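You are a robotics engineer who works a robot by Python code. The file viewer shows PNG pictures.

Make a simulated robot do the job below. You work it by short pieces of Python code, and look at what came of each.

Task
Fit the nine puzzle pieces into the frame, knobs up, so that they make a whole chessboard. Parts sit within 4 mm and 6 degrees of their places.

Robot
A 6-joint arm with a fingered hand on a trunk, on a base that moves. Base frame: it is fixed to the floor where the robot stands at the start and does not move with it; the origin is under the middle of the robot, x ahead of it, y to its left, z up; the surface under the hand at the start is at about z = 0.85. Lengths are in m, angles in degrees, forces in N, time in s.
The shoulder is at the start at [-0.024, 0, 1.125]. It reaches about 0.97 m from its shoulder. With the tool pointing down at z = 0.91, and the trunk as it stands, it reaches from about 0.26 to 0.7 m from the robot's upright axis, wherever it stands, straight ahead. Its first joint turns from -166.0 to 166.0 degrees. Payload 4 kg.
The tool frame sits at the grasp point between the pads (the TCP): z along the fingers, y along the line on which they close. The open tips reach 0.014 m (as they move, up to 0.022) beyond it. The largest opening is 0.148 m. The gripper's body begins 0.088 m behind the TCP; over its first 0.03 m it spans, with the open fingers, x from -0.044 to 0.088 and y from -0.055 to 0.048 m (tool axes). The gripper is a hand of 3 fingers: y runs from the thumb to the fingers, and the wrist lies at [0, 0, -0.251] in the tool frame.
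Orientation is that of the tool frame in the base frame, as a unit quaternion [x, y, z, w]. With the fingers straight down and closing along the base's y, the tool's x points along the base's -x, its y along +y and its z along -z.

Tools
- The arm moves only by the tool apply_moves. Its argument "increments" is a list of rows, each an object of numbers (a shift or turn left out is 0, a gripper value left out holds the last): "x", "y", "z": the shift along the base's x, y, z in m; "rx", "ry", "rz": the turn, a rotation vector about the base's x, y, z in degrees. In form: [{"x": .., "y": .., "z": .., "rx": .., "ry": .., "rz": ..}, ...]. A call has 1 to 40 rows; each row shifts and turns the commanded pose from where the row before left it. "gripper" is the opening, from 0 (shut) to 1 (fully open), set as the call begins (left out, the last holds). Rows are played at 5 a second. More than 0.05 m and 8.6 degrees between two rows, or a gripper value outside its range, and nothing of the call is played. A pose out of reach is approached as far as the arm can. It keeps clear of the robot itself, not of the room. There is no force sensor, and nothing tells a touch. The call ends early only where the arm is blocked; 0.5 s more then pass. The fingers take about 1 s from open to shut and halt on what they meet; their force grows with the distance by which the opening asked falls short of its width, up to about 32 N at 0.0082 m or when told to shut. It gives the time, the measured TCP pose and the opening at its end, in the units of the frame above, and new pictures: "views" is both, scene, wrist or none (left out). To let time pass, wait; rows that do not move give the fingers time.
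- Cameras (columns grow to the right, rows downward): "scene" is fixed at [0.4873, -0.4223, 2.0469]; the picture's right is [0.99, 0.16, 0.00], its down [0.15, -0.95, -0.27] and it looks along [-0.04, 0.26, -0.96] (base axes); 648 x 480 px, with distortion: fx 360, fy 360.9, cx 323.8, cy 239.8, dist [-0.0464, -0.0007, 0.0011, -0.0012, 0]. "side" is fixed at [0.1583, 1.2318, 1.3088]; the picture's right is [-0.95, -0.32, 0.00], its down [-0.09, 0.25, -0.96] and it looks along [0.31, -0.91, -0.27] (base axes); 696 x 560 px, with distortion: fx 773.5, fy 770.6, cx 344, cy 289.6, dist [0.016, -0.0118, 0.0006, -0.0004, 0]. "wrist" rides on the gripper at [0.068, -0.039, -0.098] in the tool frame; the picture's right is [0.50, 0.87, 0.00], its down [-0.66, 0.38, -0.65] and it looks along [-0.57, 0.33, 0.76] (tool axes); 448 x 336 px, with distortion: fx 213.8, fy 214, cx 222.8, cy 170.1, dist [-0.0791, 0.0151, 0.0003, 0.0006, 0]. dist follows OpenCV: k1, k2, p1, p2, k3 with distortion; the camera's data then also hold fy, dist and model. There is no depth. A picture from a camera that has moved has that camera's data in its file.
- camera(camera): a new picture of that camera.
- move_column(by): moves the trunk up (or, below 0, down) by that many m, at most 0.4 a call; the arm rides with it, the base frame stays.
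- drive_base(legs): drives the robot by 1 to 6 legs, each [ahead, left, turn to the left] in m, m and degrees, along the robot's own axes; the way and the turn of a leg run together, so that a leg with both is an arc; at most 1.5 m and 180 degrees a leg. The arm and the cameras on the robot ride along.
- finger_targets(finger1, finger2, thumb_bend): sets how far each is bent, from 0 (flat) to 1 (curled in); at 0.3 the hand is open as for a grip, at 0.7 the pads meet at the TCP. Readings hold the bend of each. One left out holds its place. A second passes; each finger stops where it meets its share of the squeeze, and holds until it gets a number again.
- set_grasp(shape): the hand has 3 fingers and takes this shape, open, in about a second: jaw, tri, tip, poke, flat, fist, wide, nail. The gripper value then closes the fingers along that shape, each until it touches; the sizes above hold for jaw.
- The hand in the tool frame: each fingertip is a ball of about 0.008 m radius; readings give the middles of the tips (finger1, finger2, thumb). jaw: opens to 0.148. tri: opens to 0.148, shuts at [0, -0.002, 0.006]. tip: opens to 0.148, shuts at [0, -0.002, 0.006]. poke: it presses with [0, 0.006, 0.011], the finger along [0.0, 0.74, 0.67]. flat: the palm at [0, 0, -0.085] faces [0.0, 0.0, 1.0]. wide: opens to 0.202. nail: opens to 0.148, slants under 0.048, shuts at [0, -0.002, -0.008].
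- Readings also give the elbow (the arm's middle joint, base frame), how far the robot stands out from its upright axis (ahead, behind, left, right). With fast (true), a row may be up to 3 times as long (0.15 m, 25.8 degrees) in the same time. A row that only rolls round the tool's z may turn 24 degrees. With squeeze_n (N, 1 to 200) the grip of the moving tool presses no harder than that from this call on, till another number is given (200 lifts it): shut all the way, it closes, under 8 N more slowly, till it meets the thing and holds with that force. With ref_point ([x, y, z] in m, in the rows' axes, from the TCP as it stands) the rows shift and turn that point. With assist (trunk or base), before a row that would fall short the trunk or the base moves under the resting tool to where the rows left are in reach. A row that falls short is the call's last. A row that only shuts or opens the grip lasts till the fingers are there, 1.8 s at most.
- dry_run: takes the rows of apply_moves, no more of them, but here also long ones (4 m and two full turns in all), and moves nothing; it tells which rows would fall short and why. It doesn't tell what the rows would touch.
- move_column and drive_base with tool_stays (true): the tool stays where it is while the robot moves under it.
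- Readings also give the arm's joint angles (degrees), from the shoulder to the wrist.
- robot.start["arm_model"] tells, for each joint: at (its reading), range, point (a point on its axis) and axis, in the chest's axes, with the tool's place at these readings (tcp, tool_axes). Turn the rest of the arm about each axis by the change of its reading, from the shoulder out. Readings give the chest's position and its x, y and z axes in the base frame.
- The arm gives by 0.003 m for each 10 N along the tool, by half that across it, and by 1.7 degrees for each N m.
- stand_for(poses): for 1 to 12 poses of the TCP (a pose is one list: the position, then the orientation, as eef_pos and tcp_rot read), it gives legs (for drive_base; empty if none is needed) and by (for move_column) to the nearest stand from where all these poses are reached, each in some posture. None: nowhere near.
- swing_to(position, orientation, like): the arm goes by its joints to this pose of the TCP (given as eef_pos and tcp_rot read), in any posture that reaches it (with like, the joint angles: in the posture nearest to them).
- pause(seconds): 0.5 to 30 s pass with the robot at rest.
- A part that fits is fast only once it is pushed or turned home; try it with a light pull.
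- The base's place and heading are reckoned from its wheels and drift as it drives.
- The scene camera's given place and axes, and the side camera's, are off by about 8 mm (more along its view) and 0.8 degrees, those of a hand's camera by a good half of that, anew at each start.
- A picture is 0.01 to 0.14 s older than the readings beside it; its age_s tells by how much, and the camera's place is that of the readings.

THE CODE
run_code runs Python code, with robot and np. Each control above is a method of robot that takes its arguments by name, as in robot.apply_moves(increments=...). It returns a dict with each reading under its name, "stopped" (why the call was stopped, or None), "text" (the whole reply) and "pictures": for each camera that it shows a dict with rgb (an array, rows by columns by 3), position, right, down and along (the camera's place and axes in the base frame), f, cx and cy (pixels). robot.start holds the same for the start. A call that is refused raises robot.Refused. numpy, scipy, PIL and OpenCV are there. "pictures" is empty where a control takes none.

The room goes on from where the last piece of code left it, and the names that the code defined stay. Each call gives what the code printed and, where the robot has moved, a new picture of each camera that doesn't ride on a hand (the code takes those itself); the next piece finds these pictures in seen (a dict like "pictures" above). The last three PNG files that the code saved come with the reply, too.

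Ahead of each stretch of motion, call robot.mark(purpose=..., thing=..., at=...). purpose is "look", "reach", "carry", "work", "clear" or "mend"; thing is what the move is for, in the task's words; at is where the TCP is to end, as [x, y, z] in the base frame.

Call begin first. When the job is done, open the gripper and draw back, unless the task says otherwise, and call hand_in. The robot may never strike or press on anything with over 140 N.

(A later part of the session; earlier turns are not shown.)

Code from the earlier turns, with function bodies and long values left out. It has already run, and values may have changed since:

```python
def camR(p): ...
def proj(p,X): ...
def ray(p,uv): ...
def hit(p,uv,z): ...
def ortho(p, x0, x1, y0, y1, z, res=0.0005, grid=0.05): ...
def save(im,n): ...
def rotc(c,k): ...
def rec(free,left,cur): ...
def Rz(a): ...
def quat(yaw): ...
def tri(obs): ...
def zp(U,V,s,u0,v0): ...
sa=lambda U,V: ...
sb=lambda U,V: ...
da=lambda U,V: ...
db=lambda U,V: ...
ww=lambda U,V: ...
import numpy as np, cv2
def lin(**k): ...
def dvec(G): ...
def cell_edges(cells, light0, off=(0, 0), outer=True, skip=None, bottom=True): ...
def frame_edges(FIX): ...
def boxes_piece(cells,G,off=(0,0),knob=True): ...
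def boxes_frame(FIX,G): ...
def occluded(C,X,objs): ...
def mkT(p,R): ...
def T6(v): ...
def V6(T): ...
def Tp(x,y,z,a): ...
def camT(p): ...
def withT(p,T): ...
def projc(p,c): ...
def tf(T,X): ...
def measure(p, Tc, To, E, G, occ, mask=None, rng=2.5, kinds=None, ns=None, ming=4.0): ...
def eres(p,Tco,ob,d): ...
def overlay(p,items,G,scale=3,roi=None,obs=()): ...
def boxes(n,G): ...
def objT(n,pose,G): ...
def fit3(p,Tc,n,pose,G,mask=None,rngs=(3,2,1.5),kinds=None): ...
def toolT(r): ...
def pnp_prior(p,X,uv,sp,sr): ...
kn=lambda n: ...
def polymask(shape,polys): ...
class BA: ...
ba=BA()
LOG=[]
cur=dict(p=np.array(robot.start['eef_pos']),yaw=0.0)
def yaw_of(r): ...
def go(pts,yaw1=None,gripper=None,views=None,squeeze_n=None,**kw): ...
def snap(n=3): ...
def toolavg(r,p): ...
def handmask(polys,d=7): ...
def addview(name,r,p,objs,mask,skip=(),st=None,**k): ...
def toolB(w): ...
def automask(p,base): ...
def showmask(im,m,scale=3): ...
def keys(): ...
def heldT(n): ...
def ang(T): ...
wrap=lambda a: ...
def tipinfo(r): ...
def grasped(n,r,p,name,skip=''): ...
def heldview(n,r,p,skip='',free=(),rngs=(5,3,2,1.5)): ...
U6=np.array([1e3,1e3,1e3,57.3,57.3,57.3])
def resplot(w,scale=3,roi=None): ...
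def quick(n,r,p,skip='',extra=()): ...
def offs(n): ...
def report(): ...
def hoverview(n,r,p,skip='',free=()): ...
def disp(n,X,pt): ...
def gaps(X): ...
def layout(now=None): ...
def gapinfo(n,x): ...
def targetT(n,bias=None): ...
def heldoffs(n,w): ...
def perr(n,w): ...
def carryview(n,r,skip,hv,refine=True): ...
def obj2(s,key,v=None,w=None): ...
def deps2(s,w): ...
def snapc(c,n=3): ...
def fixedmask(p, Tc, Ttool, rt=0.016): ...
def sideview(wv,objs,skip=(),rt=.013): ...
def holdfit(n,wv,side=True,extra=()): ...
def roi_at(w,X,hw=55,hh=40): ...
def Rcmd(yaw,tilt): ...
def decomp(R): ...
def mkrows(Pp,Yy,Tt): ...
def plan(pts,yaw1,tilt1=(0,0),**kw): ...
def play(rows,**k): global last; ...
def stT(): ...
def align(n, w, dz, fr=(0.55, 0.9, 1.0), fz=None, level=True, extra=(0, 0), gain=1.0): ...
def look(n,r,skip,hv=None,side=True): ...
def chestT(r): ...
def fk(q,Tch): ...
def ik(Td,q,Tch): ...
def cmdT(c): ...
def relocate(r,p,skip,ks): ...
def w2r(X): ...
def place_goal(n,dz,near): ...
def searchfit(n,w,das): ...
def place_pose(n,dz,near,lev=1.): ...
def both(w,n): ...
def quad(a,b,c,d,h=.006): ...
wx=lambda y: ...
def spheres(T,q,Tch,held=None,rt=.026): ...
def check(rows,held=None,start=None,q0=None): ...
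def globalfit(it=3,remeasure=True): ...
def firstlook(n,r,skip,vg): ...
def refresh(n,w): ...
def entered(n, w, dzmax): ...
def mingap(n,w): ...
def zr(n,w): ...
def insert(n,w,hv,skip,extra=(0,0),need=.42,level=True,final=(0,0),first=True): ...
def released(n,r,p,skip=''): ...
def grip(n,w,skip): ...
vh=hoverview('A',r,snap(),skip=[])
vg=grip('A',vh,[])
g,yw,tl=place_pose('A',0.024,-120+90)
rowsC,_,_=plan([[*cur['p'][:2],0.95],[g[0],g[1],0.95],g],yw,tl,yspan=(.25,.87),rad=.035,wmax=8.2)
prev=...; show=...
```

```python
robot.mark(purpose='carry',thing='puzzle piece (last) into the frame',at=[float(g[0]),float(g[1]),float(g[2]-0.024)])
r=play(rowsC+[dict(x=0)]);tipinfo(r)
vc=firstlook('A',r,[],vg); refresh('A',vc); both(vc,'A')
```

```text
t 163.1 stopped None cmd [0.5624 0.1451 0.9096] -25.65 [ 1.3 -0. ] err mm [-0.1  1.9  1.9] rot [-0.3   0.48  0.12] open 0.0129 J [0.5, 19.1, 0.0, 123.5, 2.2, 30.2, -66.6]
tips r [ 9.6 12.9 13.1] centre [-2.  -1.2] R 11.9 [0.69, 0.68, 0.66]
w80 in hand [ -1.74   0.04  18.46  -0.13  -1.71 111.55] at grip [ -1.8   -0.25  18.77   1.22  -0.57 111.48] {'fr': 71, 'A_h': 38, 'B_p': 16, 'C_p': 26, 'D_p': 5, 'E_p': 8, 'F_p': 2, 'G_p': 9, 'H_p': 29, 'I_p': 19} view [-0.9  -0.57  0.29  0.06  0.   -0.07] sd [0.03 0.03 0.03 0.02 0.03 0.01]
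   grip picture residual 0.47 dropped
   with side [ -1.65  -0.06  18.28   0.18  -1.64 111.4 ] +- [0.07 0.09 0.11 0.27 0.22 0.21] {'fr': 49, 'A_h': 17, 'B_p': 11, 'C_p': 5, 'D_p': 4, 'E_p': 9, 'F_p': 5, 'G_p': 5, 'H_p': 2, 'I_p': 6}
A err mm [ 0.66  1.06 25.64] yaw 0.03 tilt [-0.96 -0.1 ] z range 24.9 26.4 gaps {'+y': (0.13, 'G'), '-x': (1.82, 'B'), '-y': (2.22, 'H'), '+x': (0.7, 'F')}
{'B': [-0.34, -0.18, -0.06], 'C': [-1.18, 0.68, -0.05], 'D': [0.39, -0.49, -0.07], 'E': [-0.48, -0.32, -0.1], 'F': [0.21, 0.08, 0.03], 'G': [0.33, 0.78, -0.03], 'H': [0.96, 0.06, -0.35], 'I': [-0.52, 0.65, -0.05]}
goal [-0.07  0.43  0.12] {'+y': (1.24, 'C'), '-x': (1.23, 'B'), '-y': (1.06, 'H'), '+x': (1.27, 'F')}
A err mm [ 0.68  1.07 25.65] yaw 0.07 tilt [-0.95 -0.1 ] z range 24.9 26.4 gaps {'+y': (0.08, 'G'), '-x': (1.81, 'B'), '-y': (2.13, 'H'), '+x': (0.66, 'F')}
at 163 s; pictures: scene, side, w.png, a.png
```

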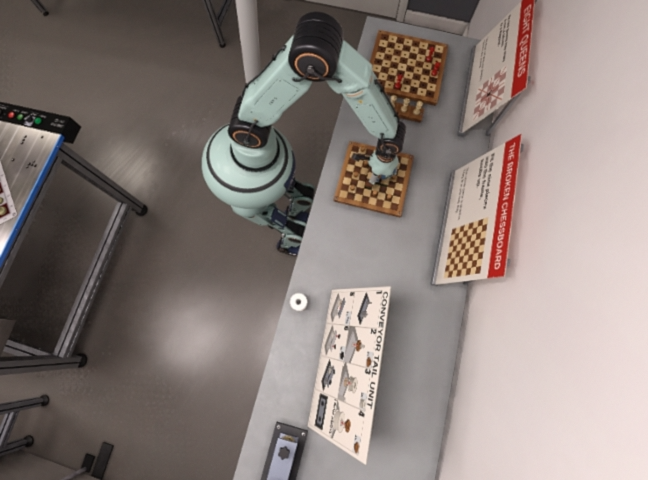

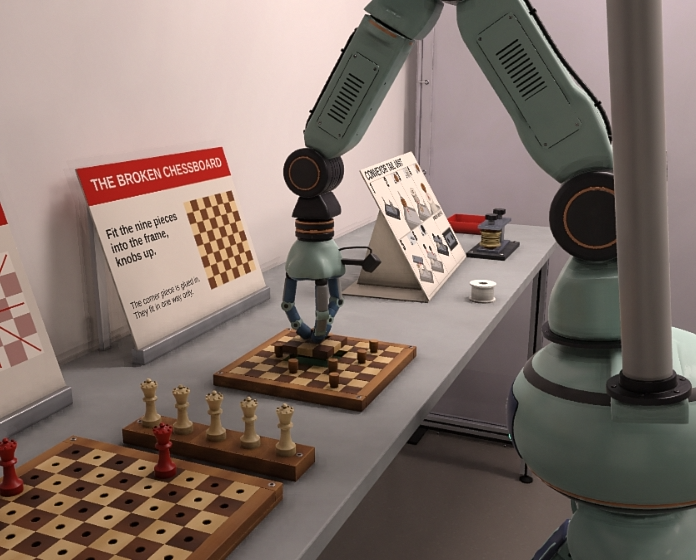

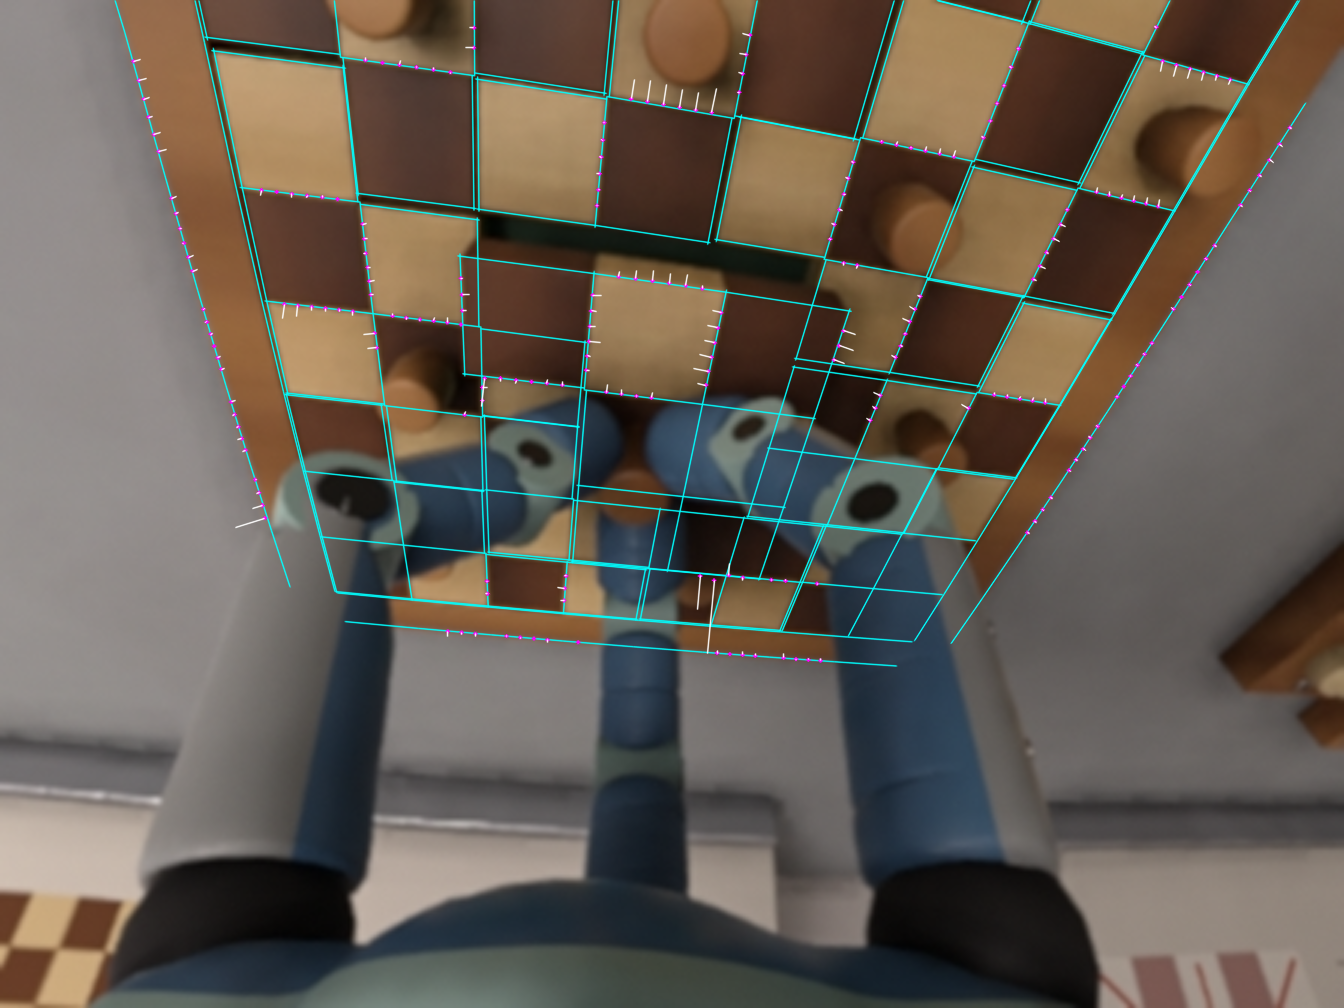

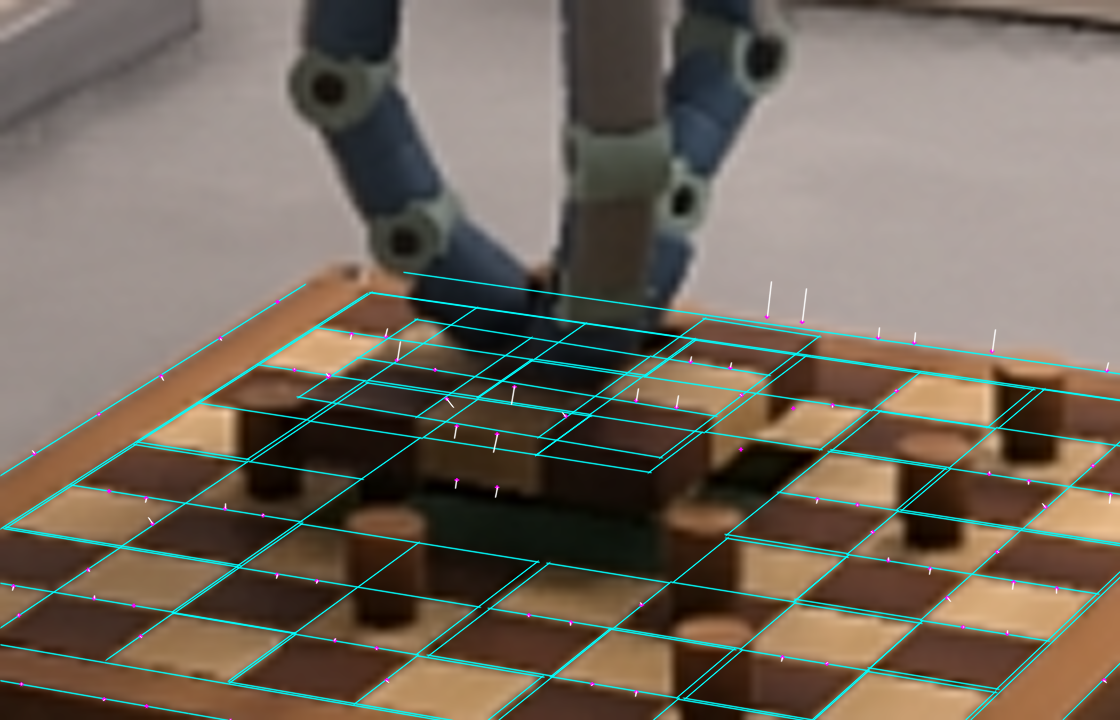

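```python
hv=[vc,vc['sv']]
vf,ok=insert('A',vc,hv,[],extra=(0,0),need=.45,final=(0,0))
print(ok)
save(resplot(vf),'w.png')
```

```text
move mm [ -0.22  -0.92 -11.13] turn [-0.11  0.95 -0.07]
t 164.0 stopped None cmd [0.5622 0.1442 0.8985] -25.74 [1.2 0.9] err mm [ 1.3 -0.   1.3] rot [-0.15  0.23  0.2 ] open 0.0129 J [0.7, 20.9, 0.0, 122.9, 1.9, 29.9, -66.6]
w81 in hand (this view) [ -1.81   0.08  18.89   0.67  -1.31 111.52] {'fr': 65, 'A_h': 38, 'B_p': 17, 'C_p': 26, 'D_p': 6, 'E_p': 8, 'F_p': 6, 'G_p': 8, 'H_p': 30, 'I_p': 19} tool err [ 5.35 -0.08  2.41] sd [0.02 0.02 0.02 0.02 0.02 0.01]
   with side [ -1.64   0.01  18.39   0.15  -1.37 111.56] +- [0.05 0.06 0.07 0.18 0.17 0.15] {'fr': 49, 'A_h': 18, 'B_p': 11, 'C_p': 5, 'D_p': 3, 'E_p': 9, 'F_p': 5, 'G_p': 5, 'H_p': 2, 'I_p': 6}
A err mm [ 0.59 -0.94 15.7 ] yaw 0.21 tilt [ 0.07 -0.05] z range 15.6 15.8 gaps {'+y': (2.0, 'G'), '-x': (1.86, 'B'), '-y': (0.02, 'H'), '+x': (0.55, 'F')}
  move mm [-0.48  0.76 -3.23] turn [ 0.    0.   -0.21]
t 164.9 stopped None cmd [0.5617 0.145  0.8952] -25.94 [1.2 0.9] err mm [1.2 0.5 2.3] rot [-0.26  0.25  0.41] open 0.0129 J [0.5, 21.3, 0.0, 122.9, 1.9, 29.4, -66.2]
w82 in hand (this view) [ -1.85  -0.04  18.85   0.9   -1.43 111.26] {'fr': 65, 'A_h': 40, 'B_p': 16, 'C_p': 26, 'D_p': 6, 'E_p': 8, 'F_p': 9, 'G_p': 7, 'H_p': 30, 'I_p': 19} tool err [6.37 0.1  1.71] sd [0.02 0.02 0.02 0.02 0.02 0.01]
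   with side [ -1.66  -0.01  18.48   0.31  -1.29 111.5 ] +- [0.04 0.05 0.07 0.15 0.14 0.11] {'fr': 49, 'A_h': 18, 'B_p': 11, 'C_p': 5, 'D_p': 3, 'E_p': 9, 'F_p': 5, 'G_p': 5, 'H_p': 2, 'I_p': 6}
A err mm [ 1.11 -0.06 11.68] yaw 0.12 tilt [0.23 0.06] z range 11.5 11.9 gaps {'+y': (1.13, 'G'), '-x': (2.32, 'B'), '-y': (1.01, 'H'), '+x': (0.13, 'F')}
  move mm [-0.89  0.04  0.92] turn [-0.    0.   -0.12]
t 165.8 stopped None cmd [0.5608 0.145  0.8962] -26.06 [1.2 0.9] err mm [3.2 2.9 1.5] rot [-0.15  0.23  0.53] open 0.0129 J [0.4, 21.2, 0.0, 123.0, 1.8, 29.5, -66.1]
w83 in hand (this view) [ -2.02  -0.15  18.97   0.86  -1.68 111.12] {'fr': 66, 'A_h': 38, 'B_p': 17, 'C_p': 26, 'D_p': 6, 'E_p': 8, 'F_p': 8, 'G_p': 7, 'H_p': 30, 'I_p': 19} tool err [6.64 1.48 1.41] sd [0.02 0.02 0.02 0.02 0.02 0.01]
   with side [ -1.72  -0.1   18.47   0.41  -1.42 111.33] +- [0.04 0.04 0.07 0.15 0.15 0.1 ] {'fr': 49, 'A_h': 18, 'B_p': 11, 'C_p': 5, 'D_p': 3, 'E_p': 9, 'F_p': 5, 'G_p': 5, 'H_p': 2, 'I_p': 6}
A err mm [ 0.53  1.24 12.31] yaw -0.03 tilt [0.13 0.2 ] z range 12.1 12.5 gaps {'+y': (-0.05, 'C'), '-x': (1.67, 'B'), '-y': (2.36, 'H'), '+x': (0.85, 'F')}
  move mm [-0.42 -1.    0.31] turn [ 0.   -0.    0.03]
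t 166.7 stopped None cmd [0.5604 0.144  0.8965] -26.03 [1.2 0.9] err mm [2.8 0.1 1. ] rot [-0.15  0.23  0.5 ] open 0.0129 J [0.5, 21.3, 0.0, 122.9, 1.9, 29.5, -66.3]
w84 in hand (this view) [ -1.98  -0.18  18.95   0.97  -1.55 111.08] {'fr': 66, 'A_h': 39, 'B_p': 17, 'C_p': 26, 'D_p': 6, 'E_p': 8, 'F_p': 9, 'G_p': 7, 'H_p': 30, 'I_p': 19} tool err [7.28 1.45 0.93] sd [0.02 0.02 0.02 0.02 0.02 0.01]
   with side [ -1.68  -0.07  18.48   0.36  -1.26 111.43] +- [0.05 0.05 0.07 0.15 0.14 0.12] {'fr': 49, 'A_h': 18, 'B_p': 11, 'C_p': 5, 'D_p': 3, 'E_p': 9, 'F_p': 5, 'G_p': 5, 'H_p': 2, 'I_p': 6}
A err mm [ 0.71  0.28 12.13] yaw 0.07 tilt [0.25 0.08] z range 11.9 12.4 gaps {'+y': (0.87, 'G'), '-x': (1.91, 'B'), '-y': (1.34, 'H'), '+x': (0.57, 'F')}
  move mm [-0.36 -0.14 -4.33] turn [-0.   -0.   -0.07]
t 167.8 stopped None cmd [0.56   0.1439 0.8921] -26.1 [1.2 0.9] err mm [2.4 2.4 2. ] rot [-0.15  0.23  0.56] open 0.0129 J [0.5, 21.6, 0.0, 123.3, 2.0, 28.7, -66.4]
w85 in hand (this view) [ -1.8   -0.22  18.65   0.49  -0.85 111.17] {'fr': 65, 'A_h': 44, 'B_p': 17, 'C_p': 26, 'D_p': 7, 'E_p': 9, 'F_p': 11, 'G_p': 7, 'H_p': 30, 'I_p': 20} tool err [6.04 1.35 1.31] sd [0.02 0.02 0.02 0.02 0.02 0.01]
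   with side [ -1.72  -0.13  18.46   0.47  -1.31 111.26] +- [0.04 0.04 0.07 0.14 0.14 0.09] {'fr': 49, 'A_h': 18, 'B_p': 11, 'C_p': 5, 'D_p': 3, 'E_p': 9, 'F_p': 5, 'G_p': 5, 'H_p': 2, 'I_p': 6}
A err mm [-0.87 -0.06  8.2 ] yaw -0.11 tilt [0.23 0.21] z range 7.9 8.5 gaps {'+y': (1.34, 'C'), '-x': (0.4, 'B'), '-y': (1.0, 'H'), '+x': (2.13, 'F')}
   shift in hand [-0.09 -0.09  0.2   0.04  0.42 -0.11]
A err mm [-0.89 -0.16  8.  ] yaw -0.21 tilt [0.62 0.06] z range 7.5 8.5 gaps {'+y': (1.4, 'C'), '-x': (0.38, 'B'), '-y': (0.97, 'H'), '+x': (2.07, 'F')}
  move mm [ 0.69  0.05 -7.8 ] turn [-0.    0.    0.11]
t 168.9 stopped None cmd [0.5607 0.1439 0.8843] -25.99 [1.2 0.9] err mm [1.5 1.9 2.5] rot [-0.15  0.23  0.45] open 0.0131 J [0.5, 22.7, 0.0, 123.3, 2.0, 27.7, -66.5]
w86 in hand (this view) [ -2.31  -0.1   19.46   0.21  -1.02 111.3 ] {'fr': 67, 'A_h': 16, 'B_p': 17, 'C_p': 26, 'D_p': 7, 'E_p': 9, 'F_p': 13, 'G_p': 6, 'H_p': 29, 'I_p': 18} tool err [5.33 1.25 1.6 ] sd [0.02 0.02 0.02 0.02 0.02 0.01]
   with side [ -1.69  -0.02  18.46   0.03  -1.34 111.6 ] +- [0.05 0.06 0.07 0.18 0.17 0.14] {'fr': 49, 'A_h': 18, 'B_p': 11, 'C_p': 5, 'D_p': 3, 'E_p': 9, 'F_p': 5, 'G_p': 5, 'H_p': 2, 'I_p': 6}
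A err mm [-0.85  0.06  0.69] yaw 0.22 tilt [ 0.05 -0.18] z range 0.6 0.8 gaps {'+y': (1.1, 'G'), '-x': (0.33, 'B'), '-y': (0.9, 'H'), '+x': (2.07, 'F')}
   shift in hand [-0.54 -0.14  0.55 -0.75 -0.58 -0.33]
A err mm [-0.33 -0.23  0.13] yaw -0.11 tilt [-0.8  -0.59] z range -0.8 1.1 gaps {'+y': (1.47, 'C'), '-x': (0.95, 'B'), '-y': (0.88, 'H'), '+x': (1.58, 'F')}
True
at 169 s; pictures: scene, side, w.png
```

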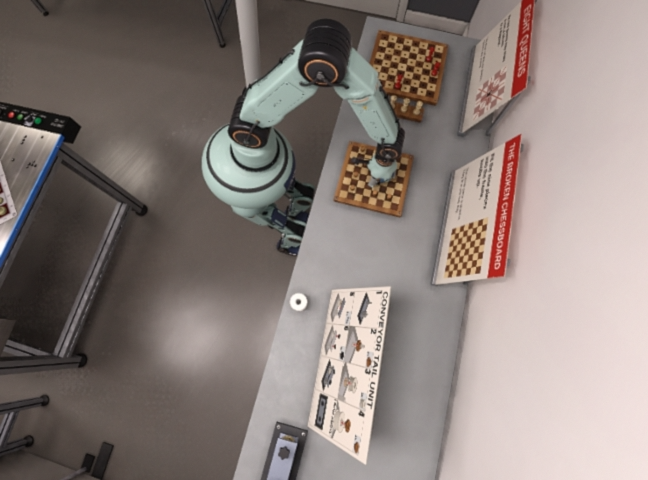

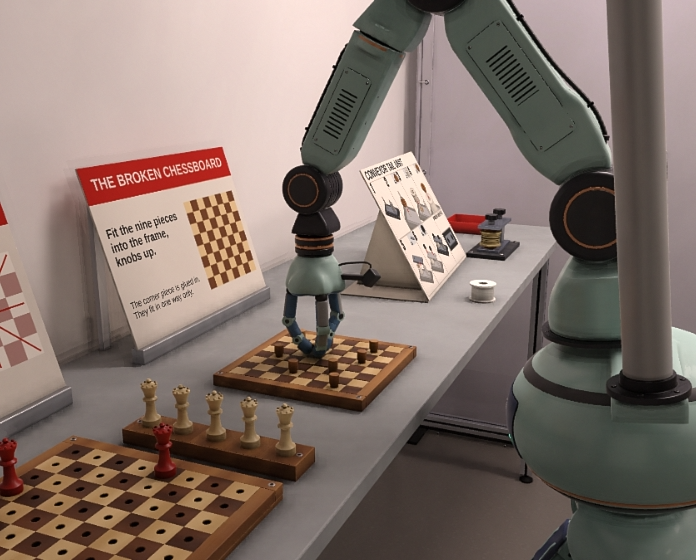

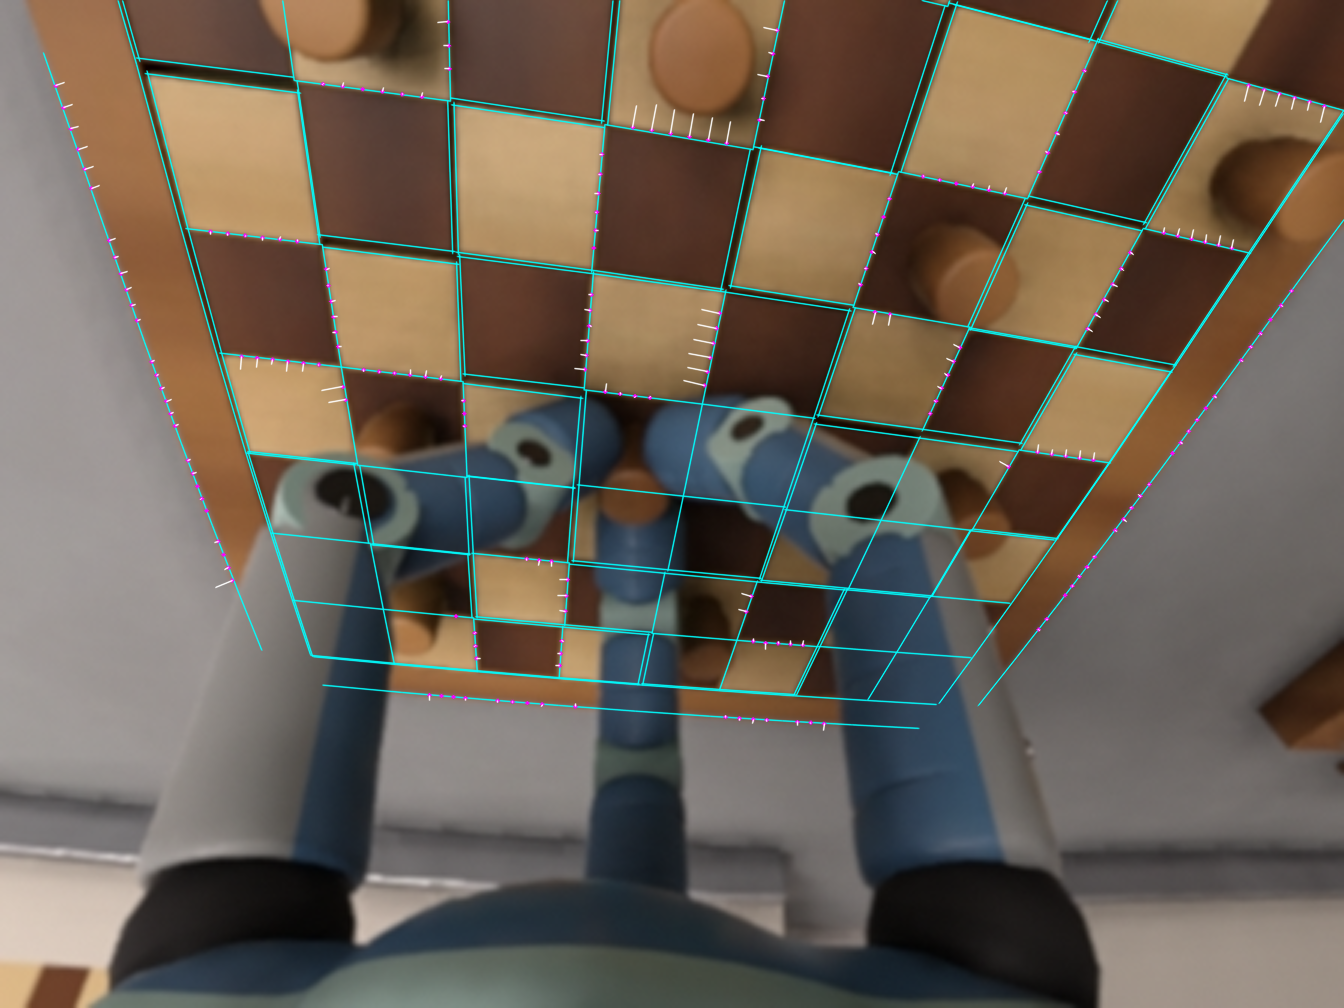

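```python
p0=cur['p'].copy()
robot.mark(purpose='clear',thing='puzzle piece (last), now in the frame',at=[float(p0[0]),float(p0[1]),0.95])
r=play([dict(x=0)],gripper=0.16)
vr=released('A',r,snap(),'');report()
print(r['opening'],r['fingertips'])
r=go([[p0[0],p0[1],0.95]])
pw=snap()
from PIL import Image
Image.fromarray(pw['rgb']).resize((1344,1008),Image.LANCZOS).save('w.png')
```

```text
t 170.2 stopped None cmd [0.5607 0.1439 0.8843] -25.99 [1.2 0.9] err mm [1.5 1.9 2.7] rot [-0.15  0.23  0.45] open 0.0251 J [0.6, 22.6, 0.0, 123.3, 2.0, 27.7, -66.5]
{'A': [-0.91, -0.21, -0.21], 'B': [-0.34, -0.18, -0.06], 'C': [-1.18, 0.68, -0.05], 'D': [0.39, -0.49, -0.07], 'E': [-0.48, -0.32, -0.1], 'F': [0.21, 0.08, 0.03], 'G': [0.33, 0.78, -0.03], 'H': [0.96, 0.06, -0.35], 'I': [-0.52, 0.65, -0.05]}
0.0251 [[0.0171, 0.0099, 0.0041], [-0.0165, 0.0086, 0.0049], [0.0005, -0.0197, 0.0058]]
t 171.4 stopped None cmd [0.5607 0.1439 0.95  ] -25.99 [-0. -0.] err mm [1.5 1.9 1. ] rot [-0.26  0.41  0.34] open 0.025 J [-0.1, 14.0, 0.0, 122.6, -0.5, 36.2, -63.6]
at 171 s; pictures: scene, side, w.png
```

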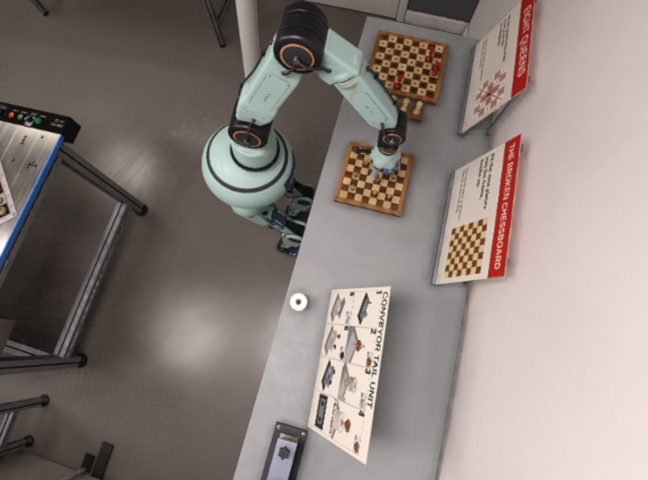

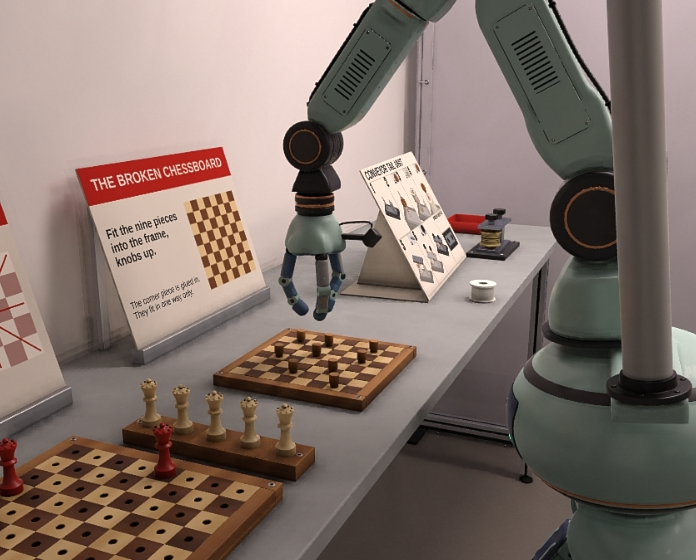

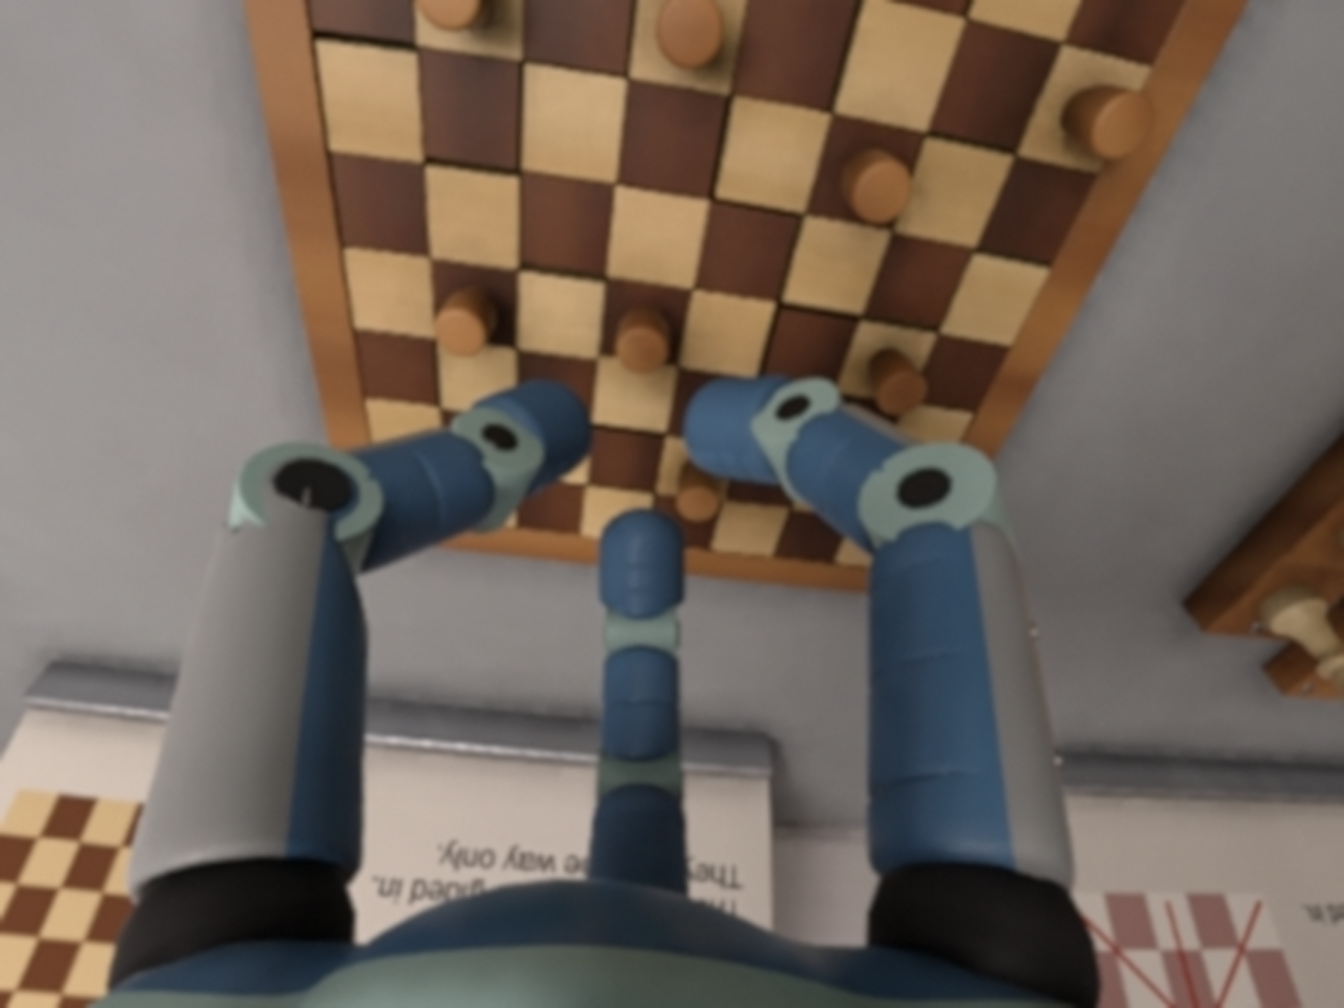

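```python
e=[0.50,0.144,1.05]
rowsE,_,_=plan([e],cur['yaw'])
check(rowsE)
d=robot.dry_run(increments=rowsE);print(d['text'])
if 'every row is in reach' in d['text']:
    robot.mark(purpose='clear',thing='finished chessboard',at=e)
    r=play(rowsE,gripper=1.0)
    pw=snap()
    Image.fromarray(pw['rgb']).resize((1344,1008),Image.LANCZOS).save('w.png')
    ps=[robot.camera(camera='side')['pictures']['side']['rgb'] for _ in range(4)]
    S=np.mean(ps,0).round().astype(np.uint8)
    Image.fromarray(S[310:420,200:430]).resize((1380,660),Image.LANCZOS).save('a.png')
    ps=[robot.camera(camera='scene')['pictures']['scene']['rgb'] for _ in range(4)]
    S1=np.mean(ps,0).round().astype(np.uint8);S0=robot.start['pictures']['scene']['rgb']
    Image.fromarray(np.hstack([S0[0:480,230:560],S1[0:480,230:560]])).resize((1320,960),Image.LANCZOS).save('b.png')
```

```text
6 rows {} J3 min 124.0 J6 -64.0 -64.0
every row is in reach
fingertips at the last pose, as now bent (base frame): [[0.491, 0.162, 1.047], [0.522, 0.147, 1.046], [0.493, 0.127, 1.046]]
t 173.0 stopped None cmd [0.5   0.144 1.05 ] -25.99 [-0.  0.] err mm [ 1.7 -0.4  1. ] rot [-0.2   0.16  0.34] open 0.1476 J [0.0, -4.5, 0.0, 127.4, -0.3, 49.7, -63.9]
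at 173 s; pictures: scene, side, w.png, a.png, b.png
```

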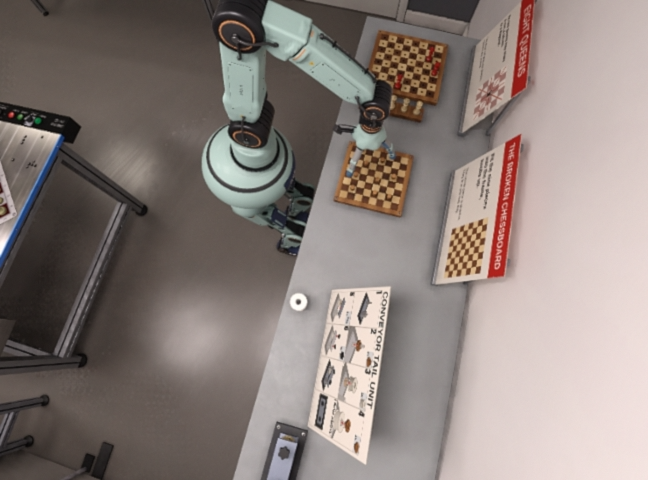

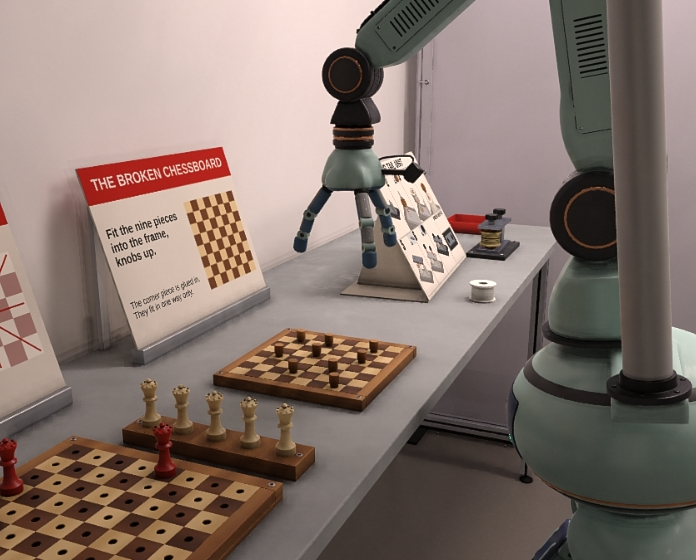

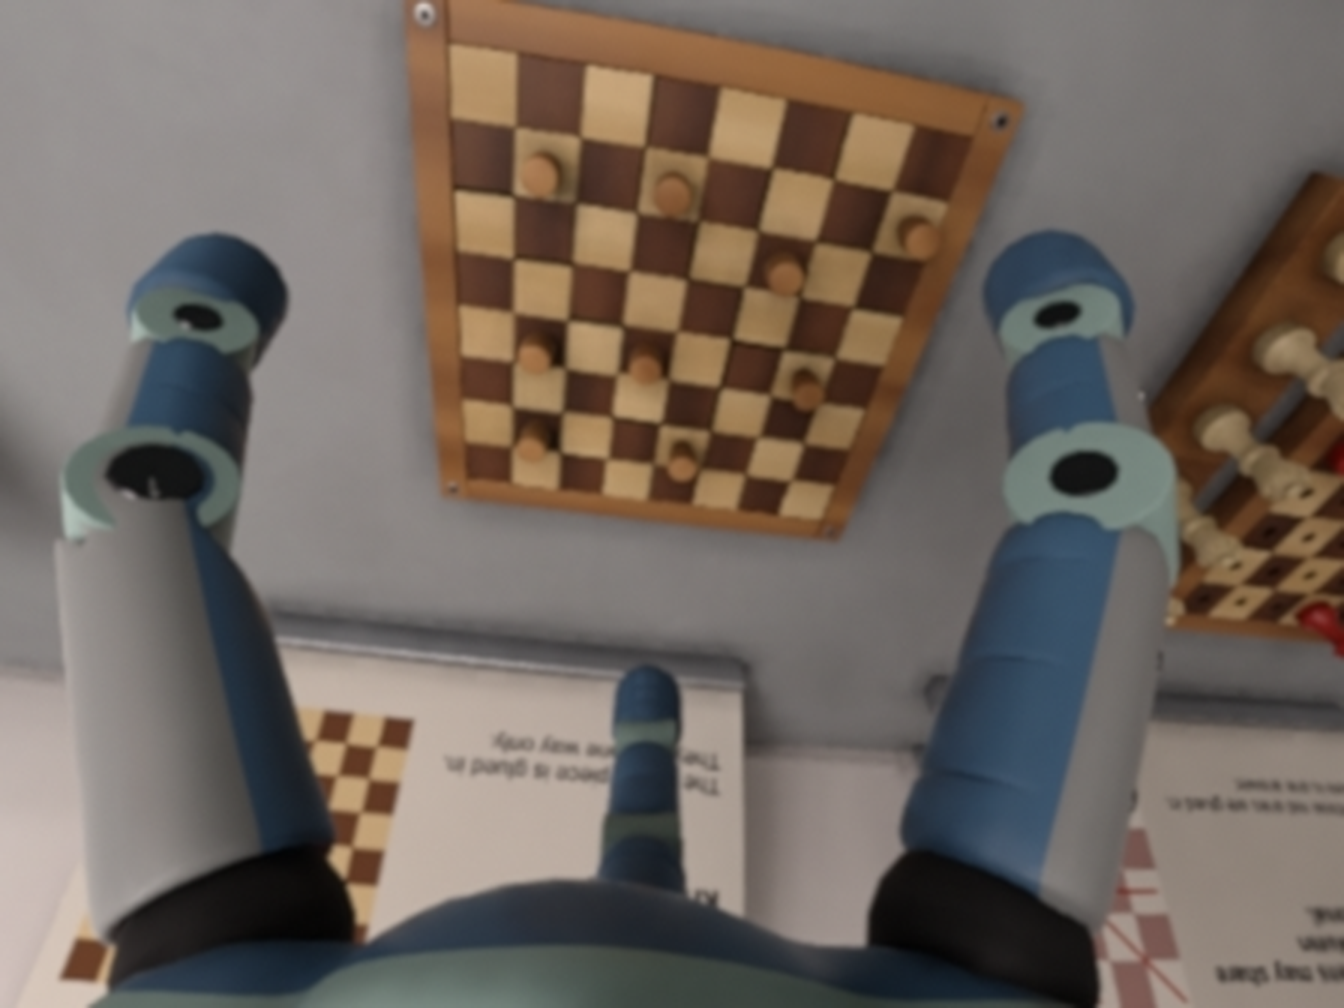

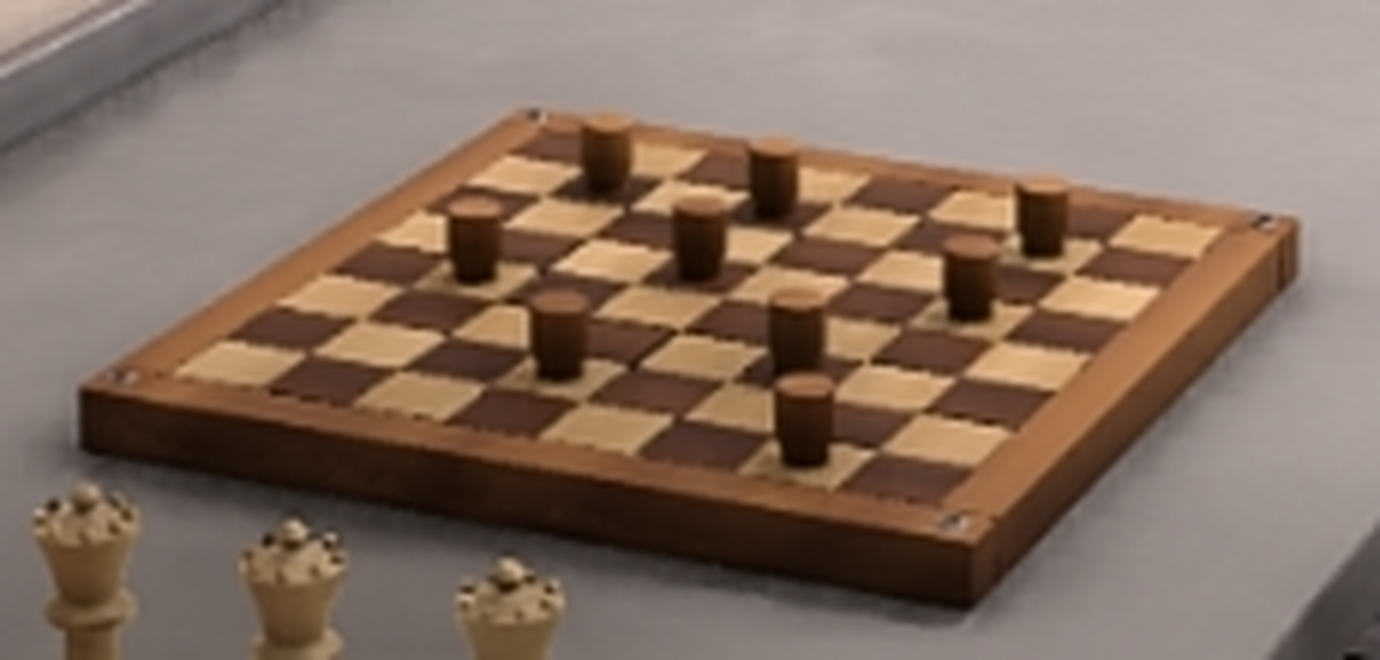

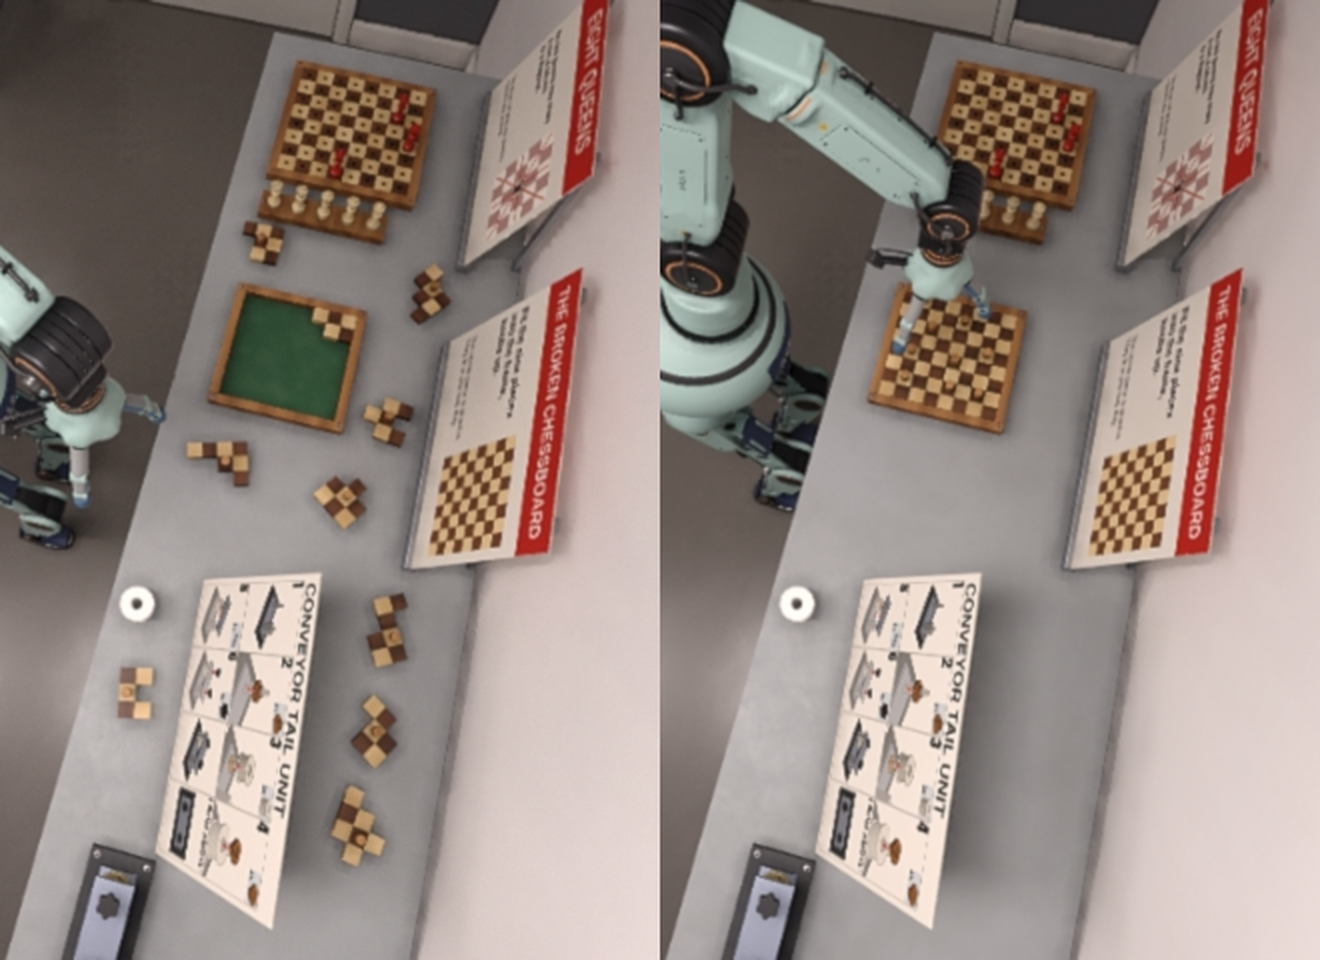

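Request:
hand_in()

```text
Handed in.
```

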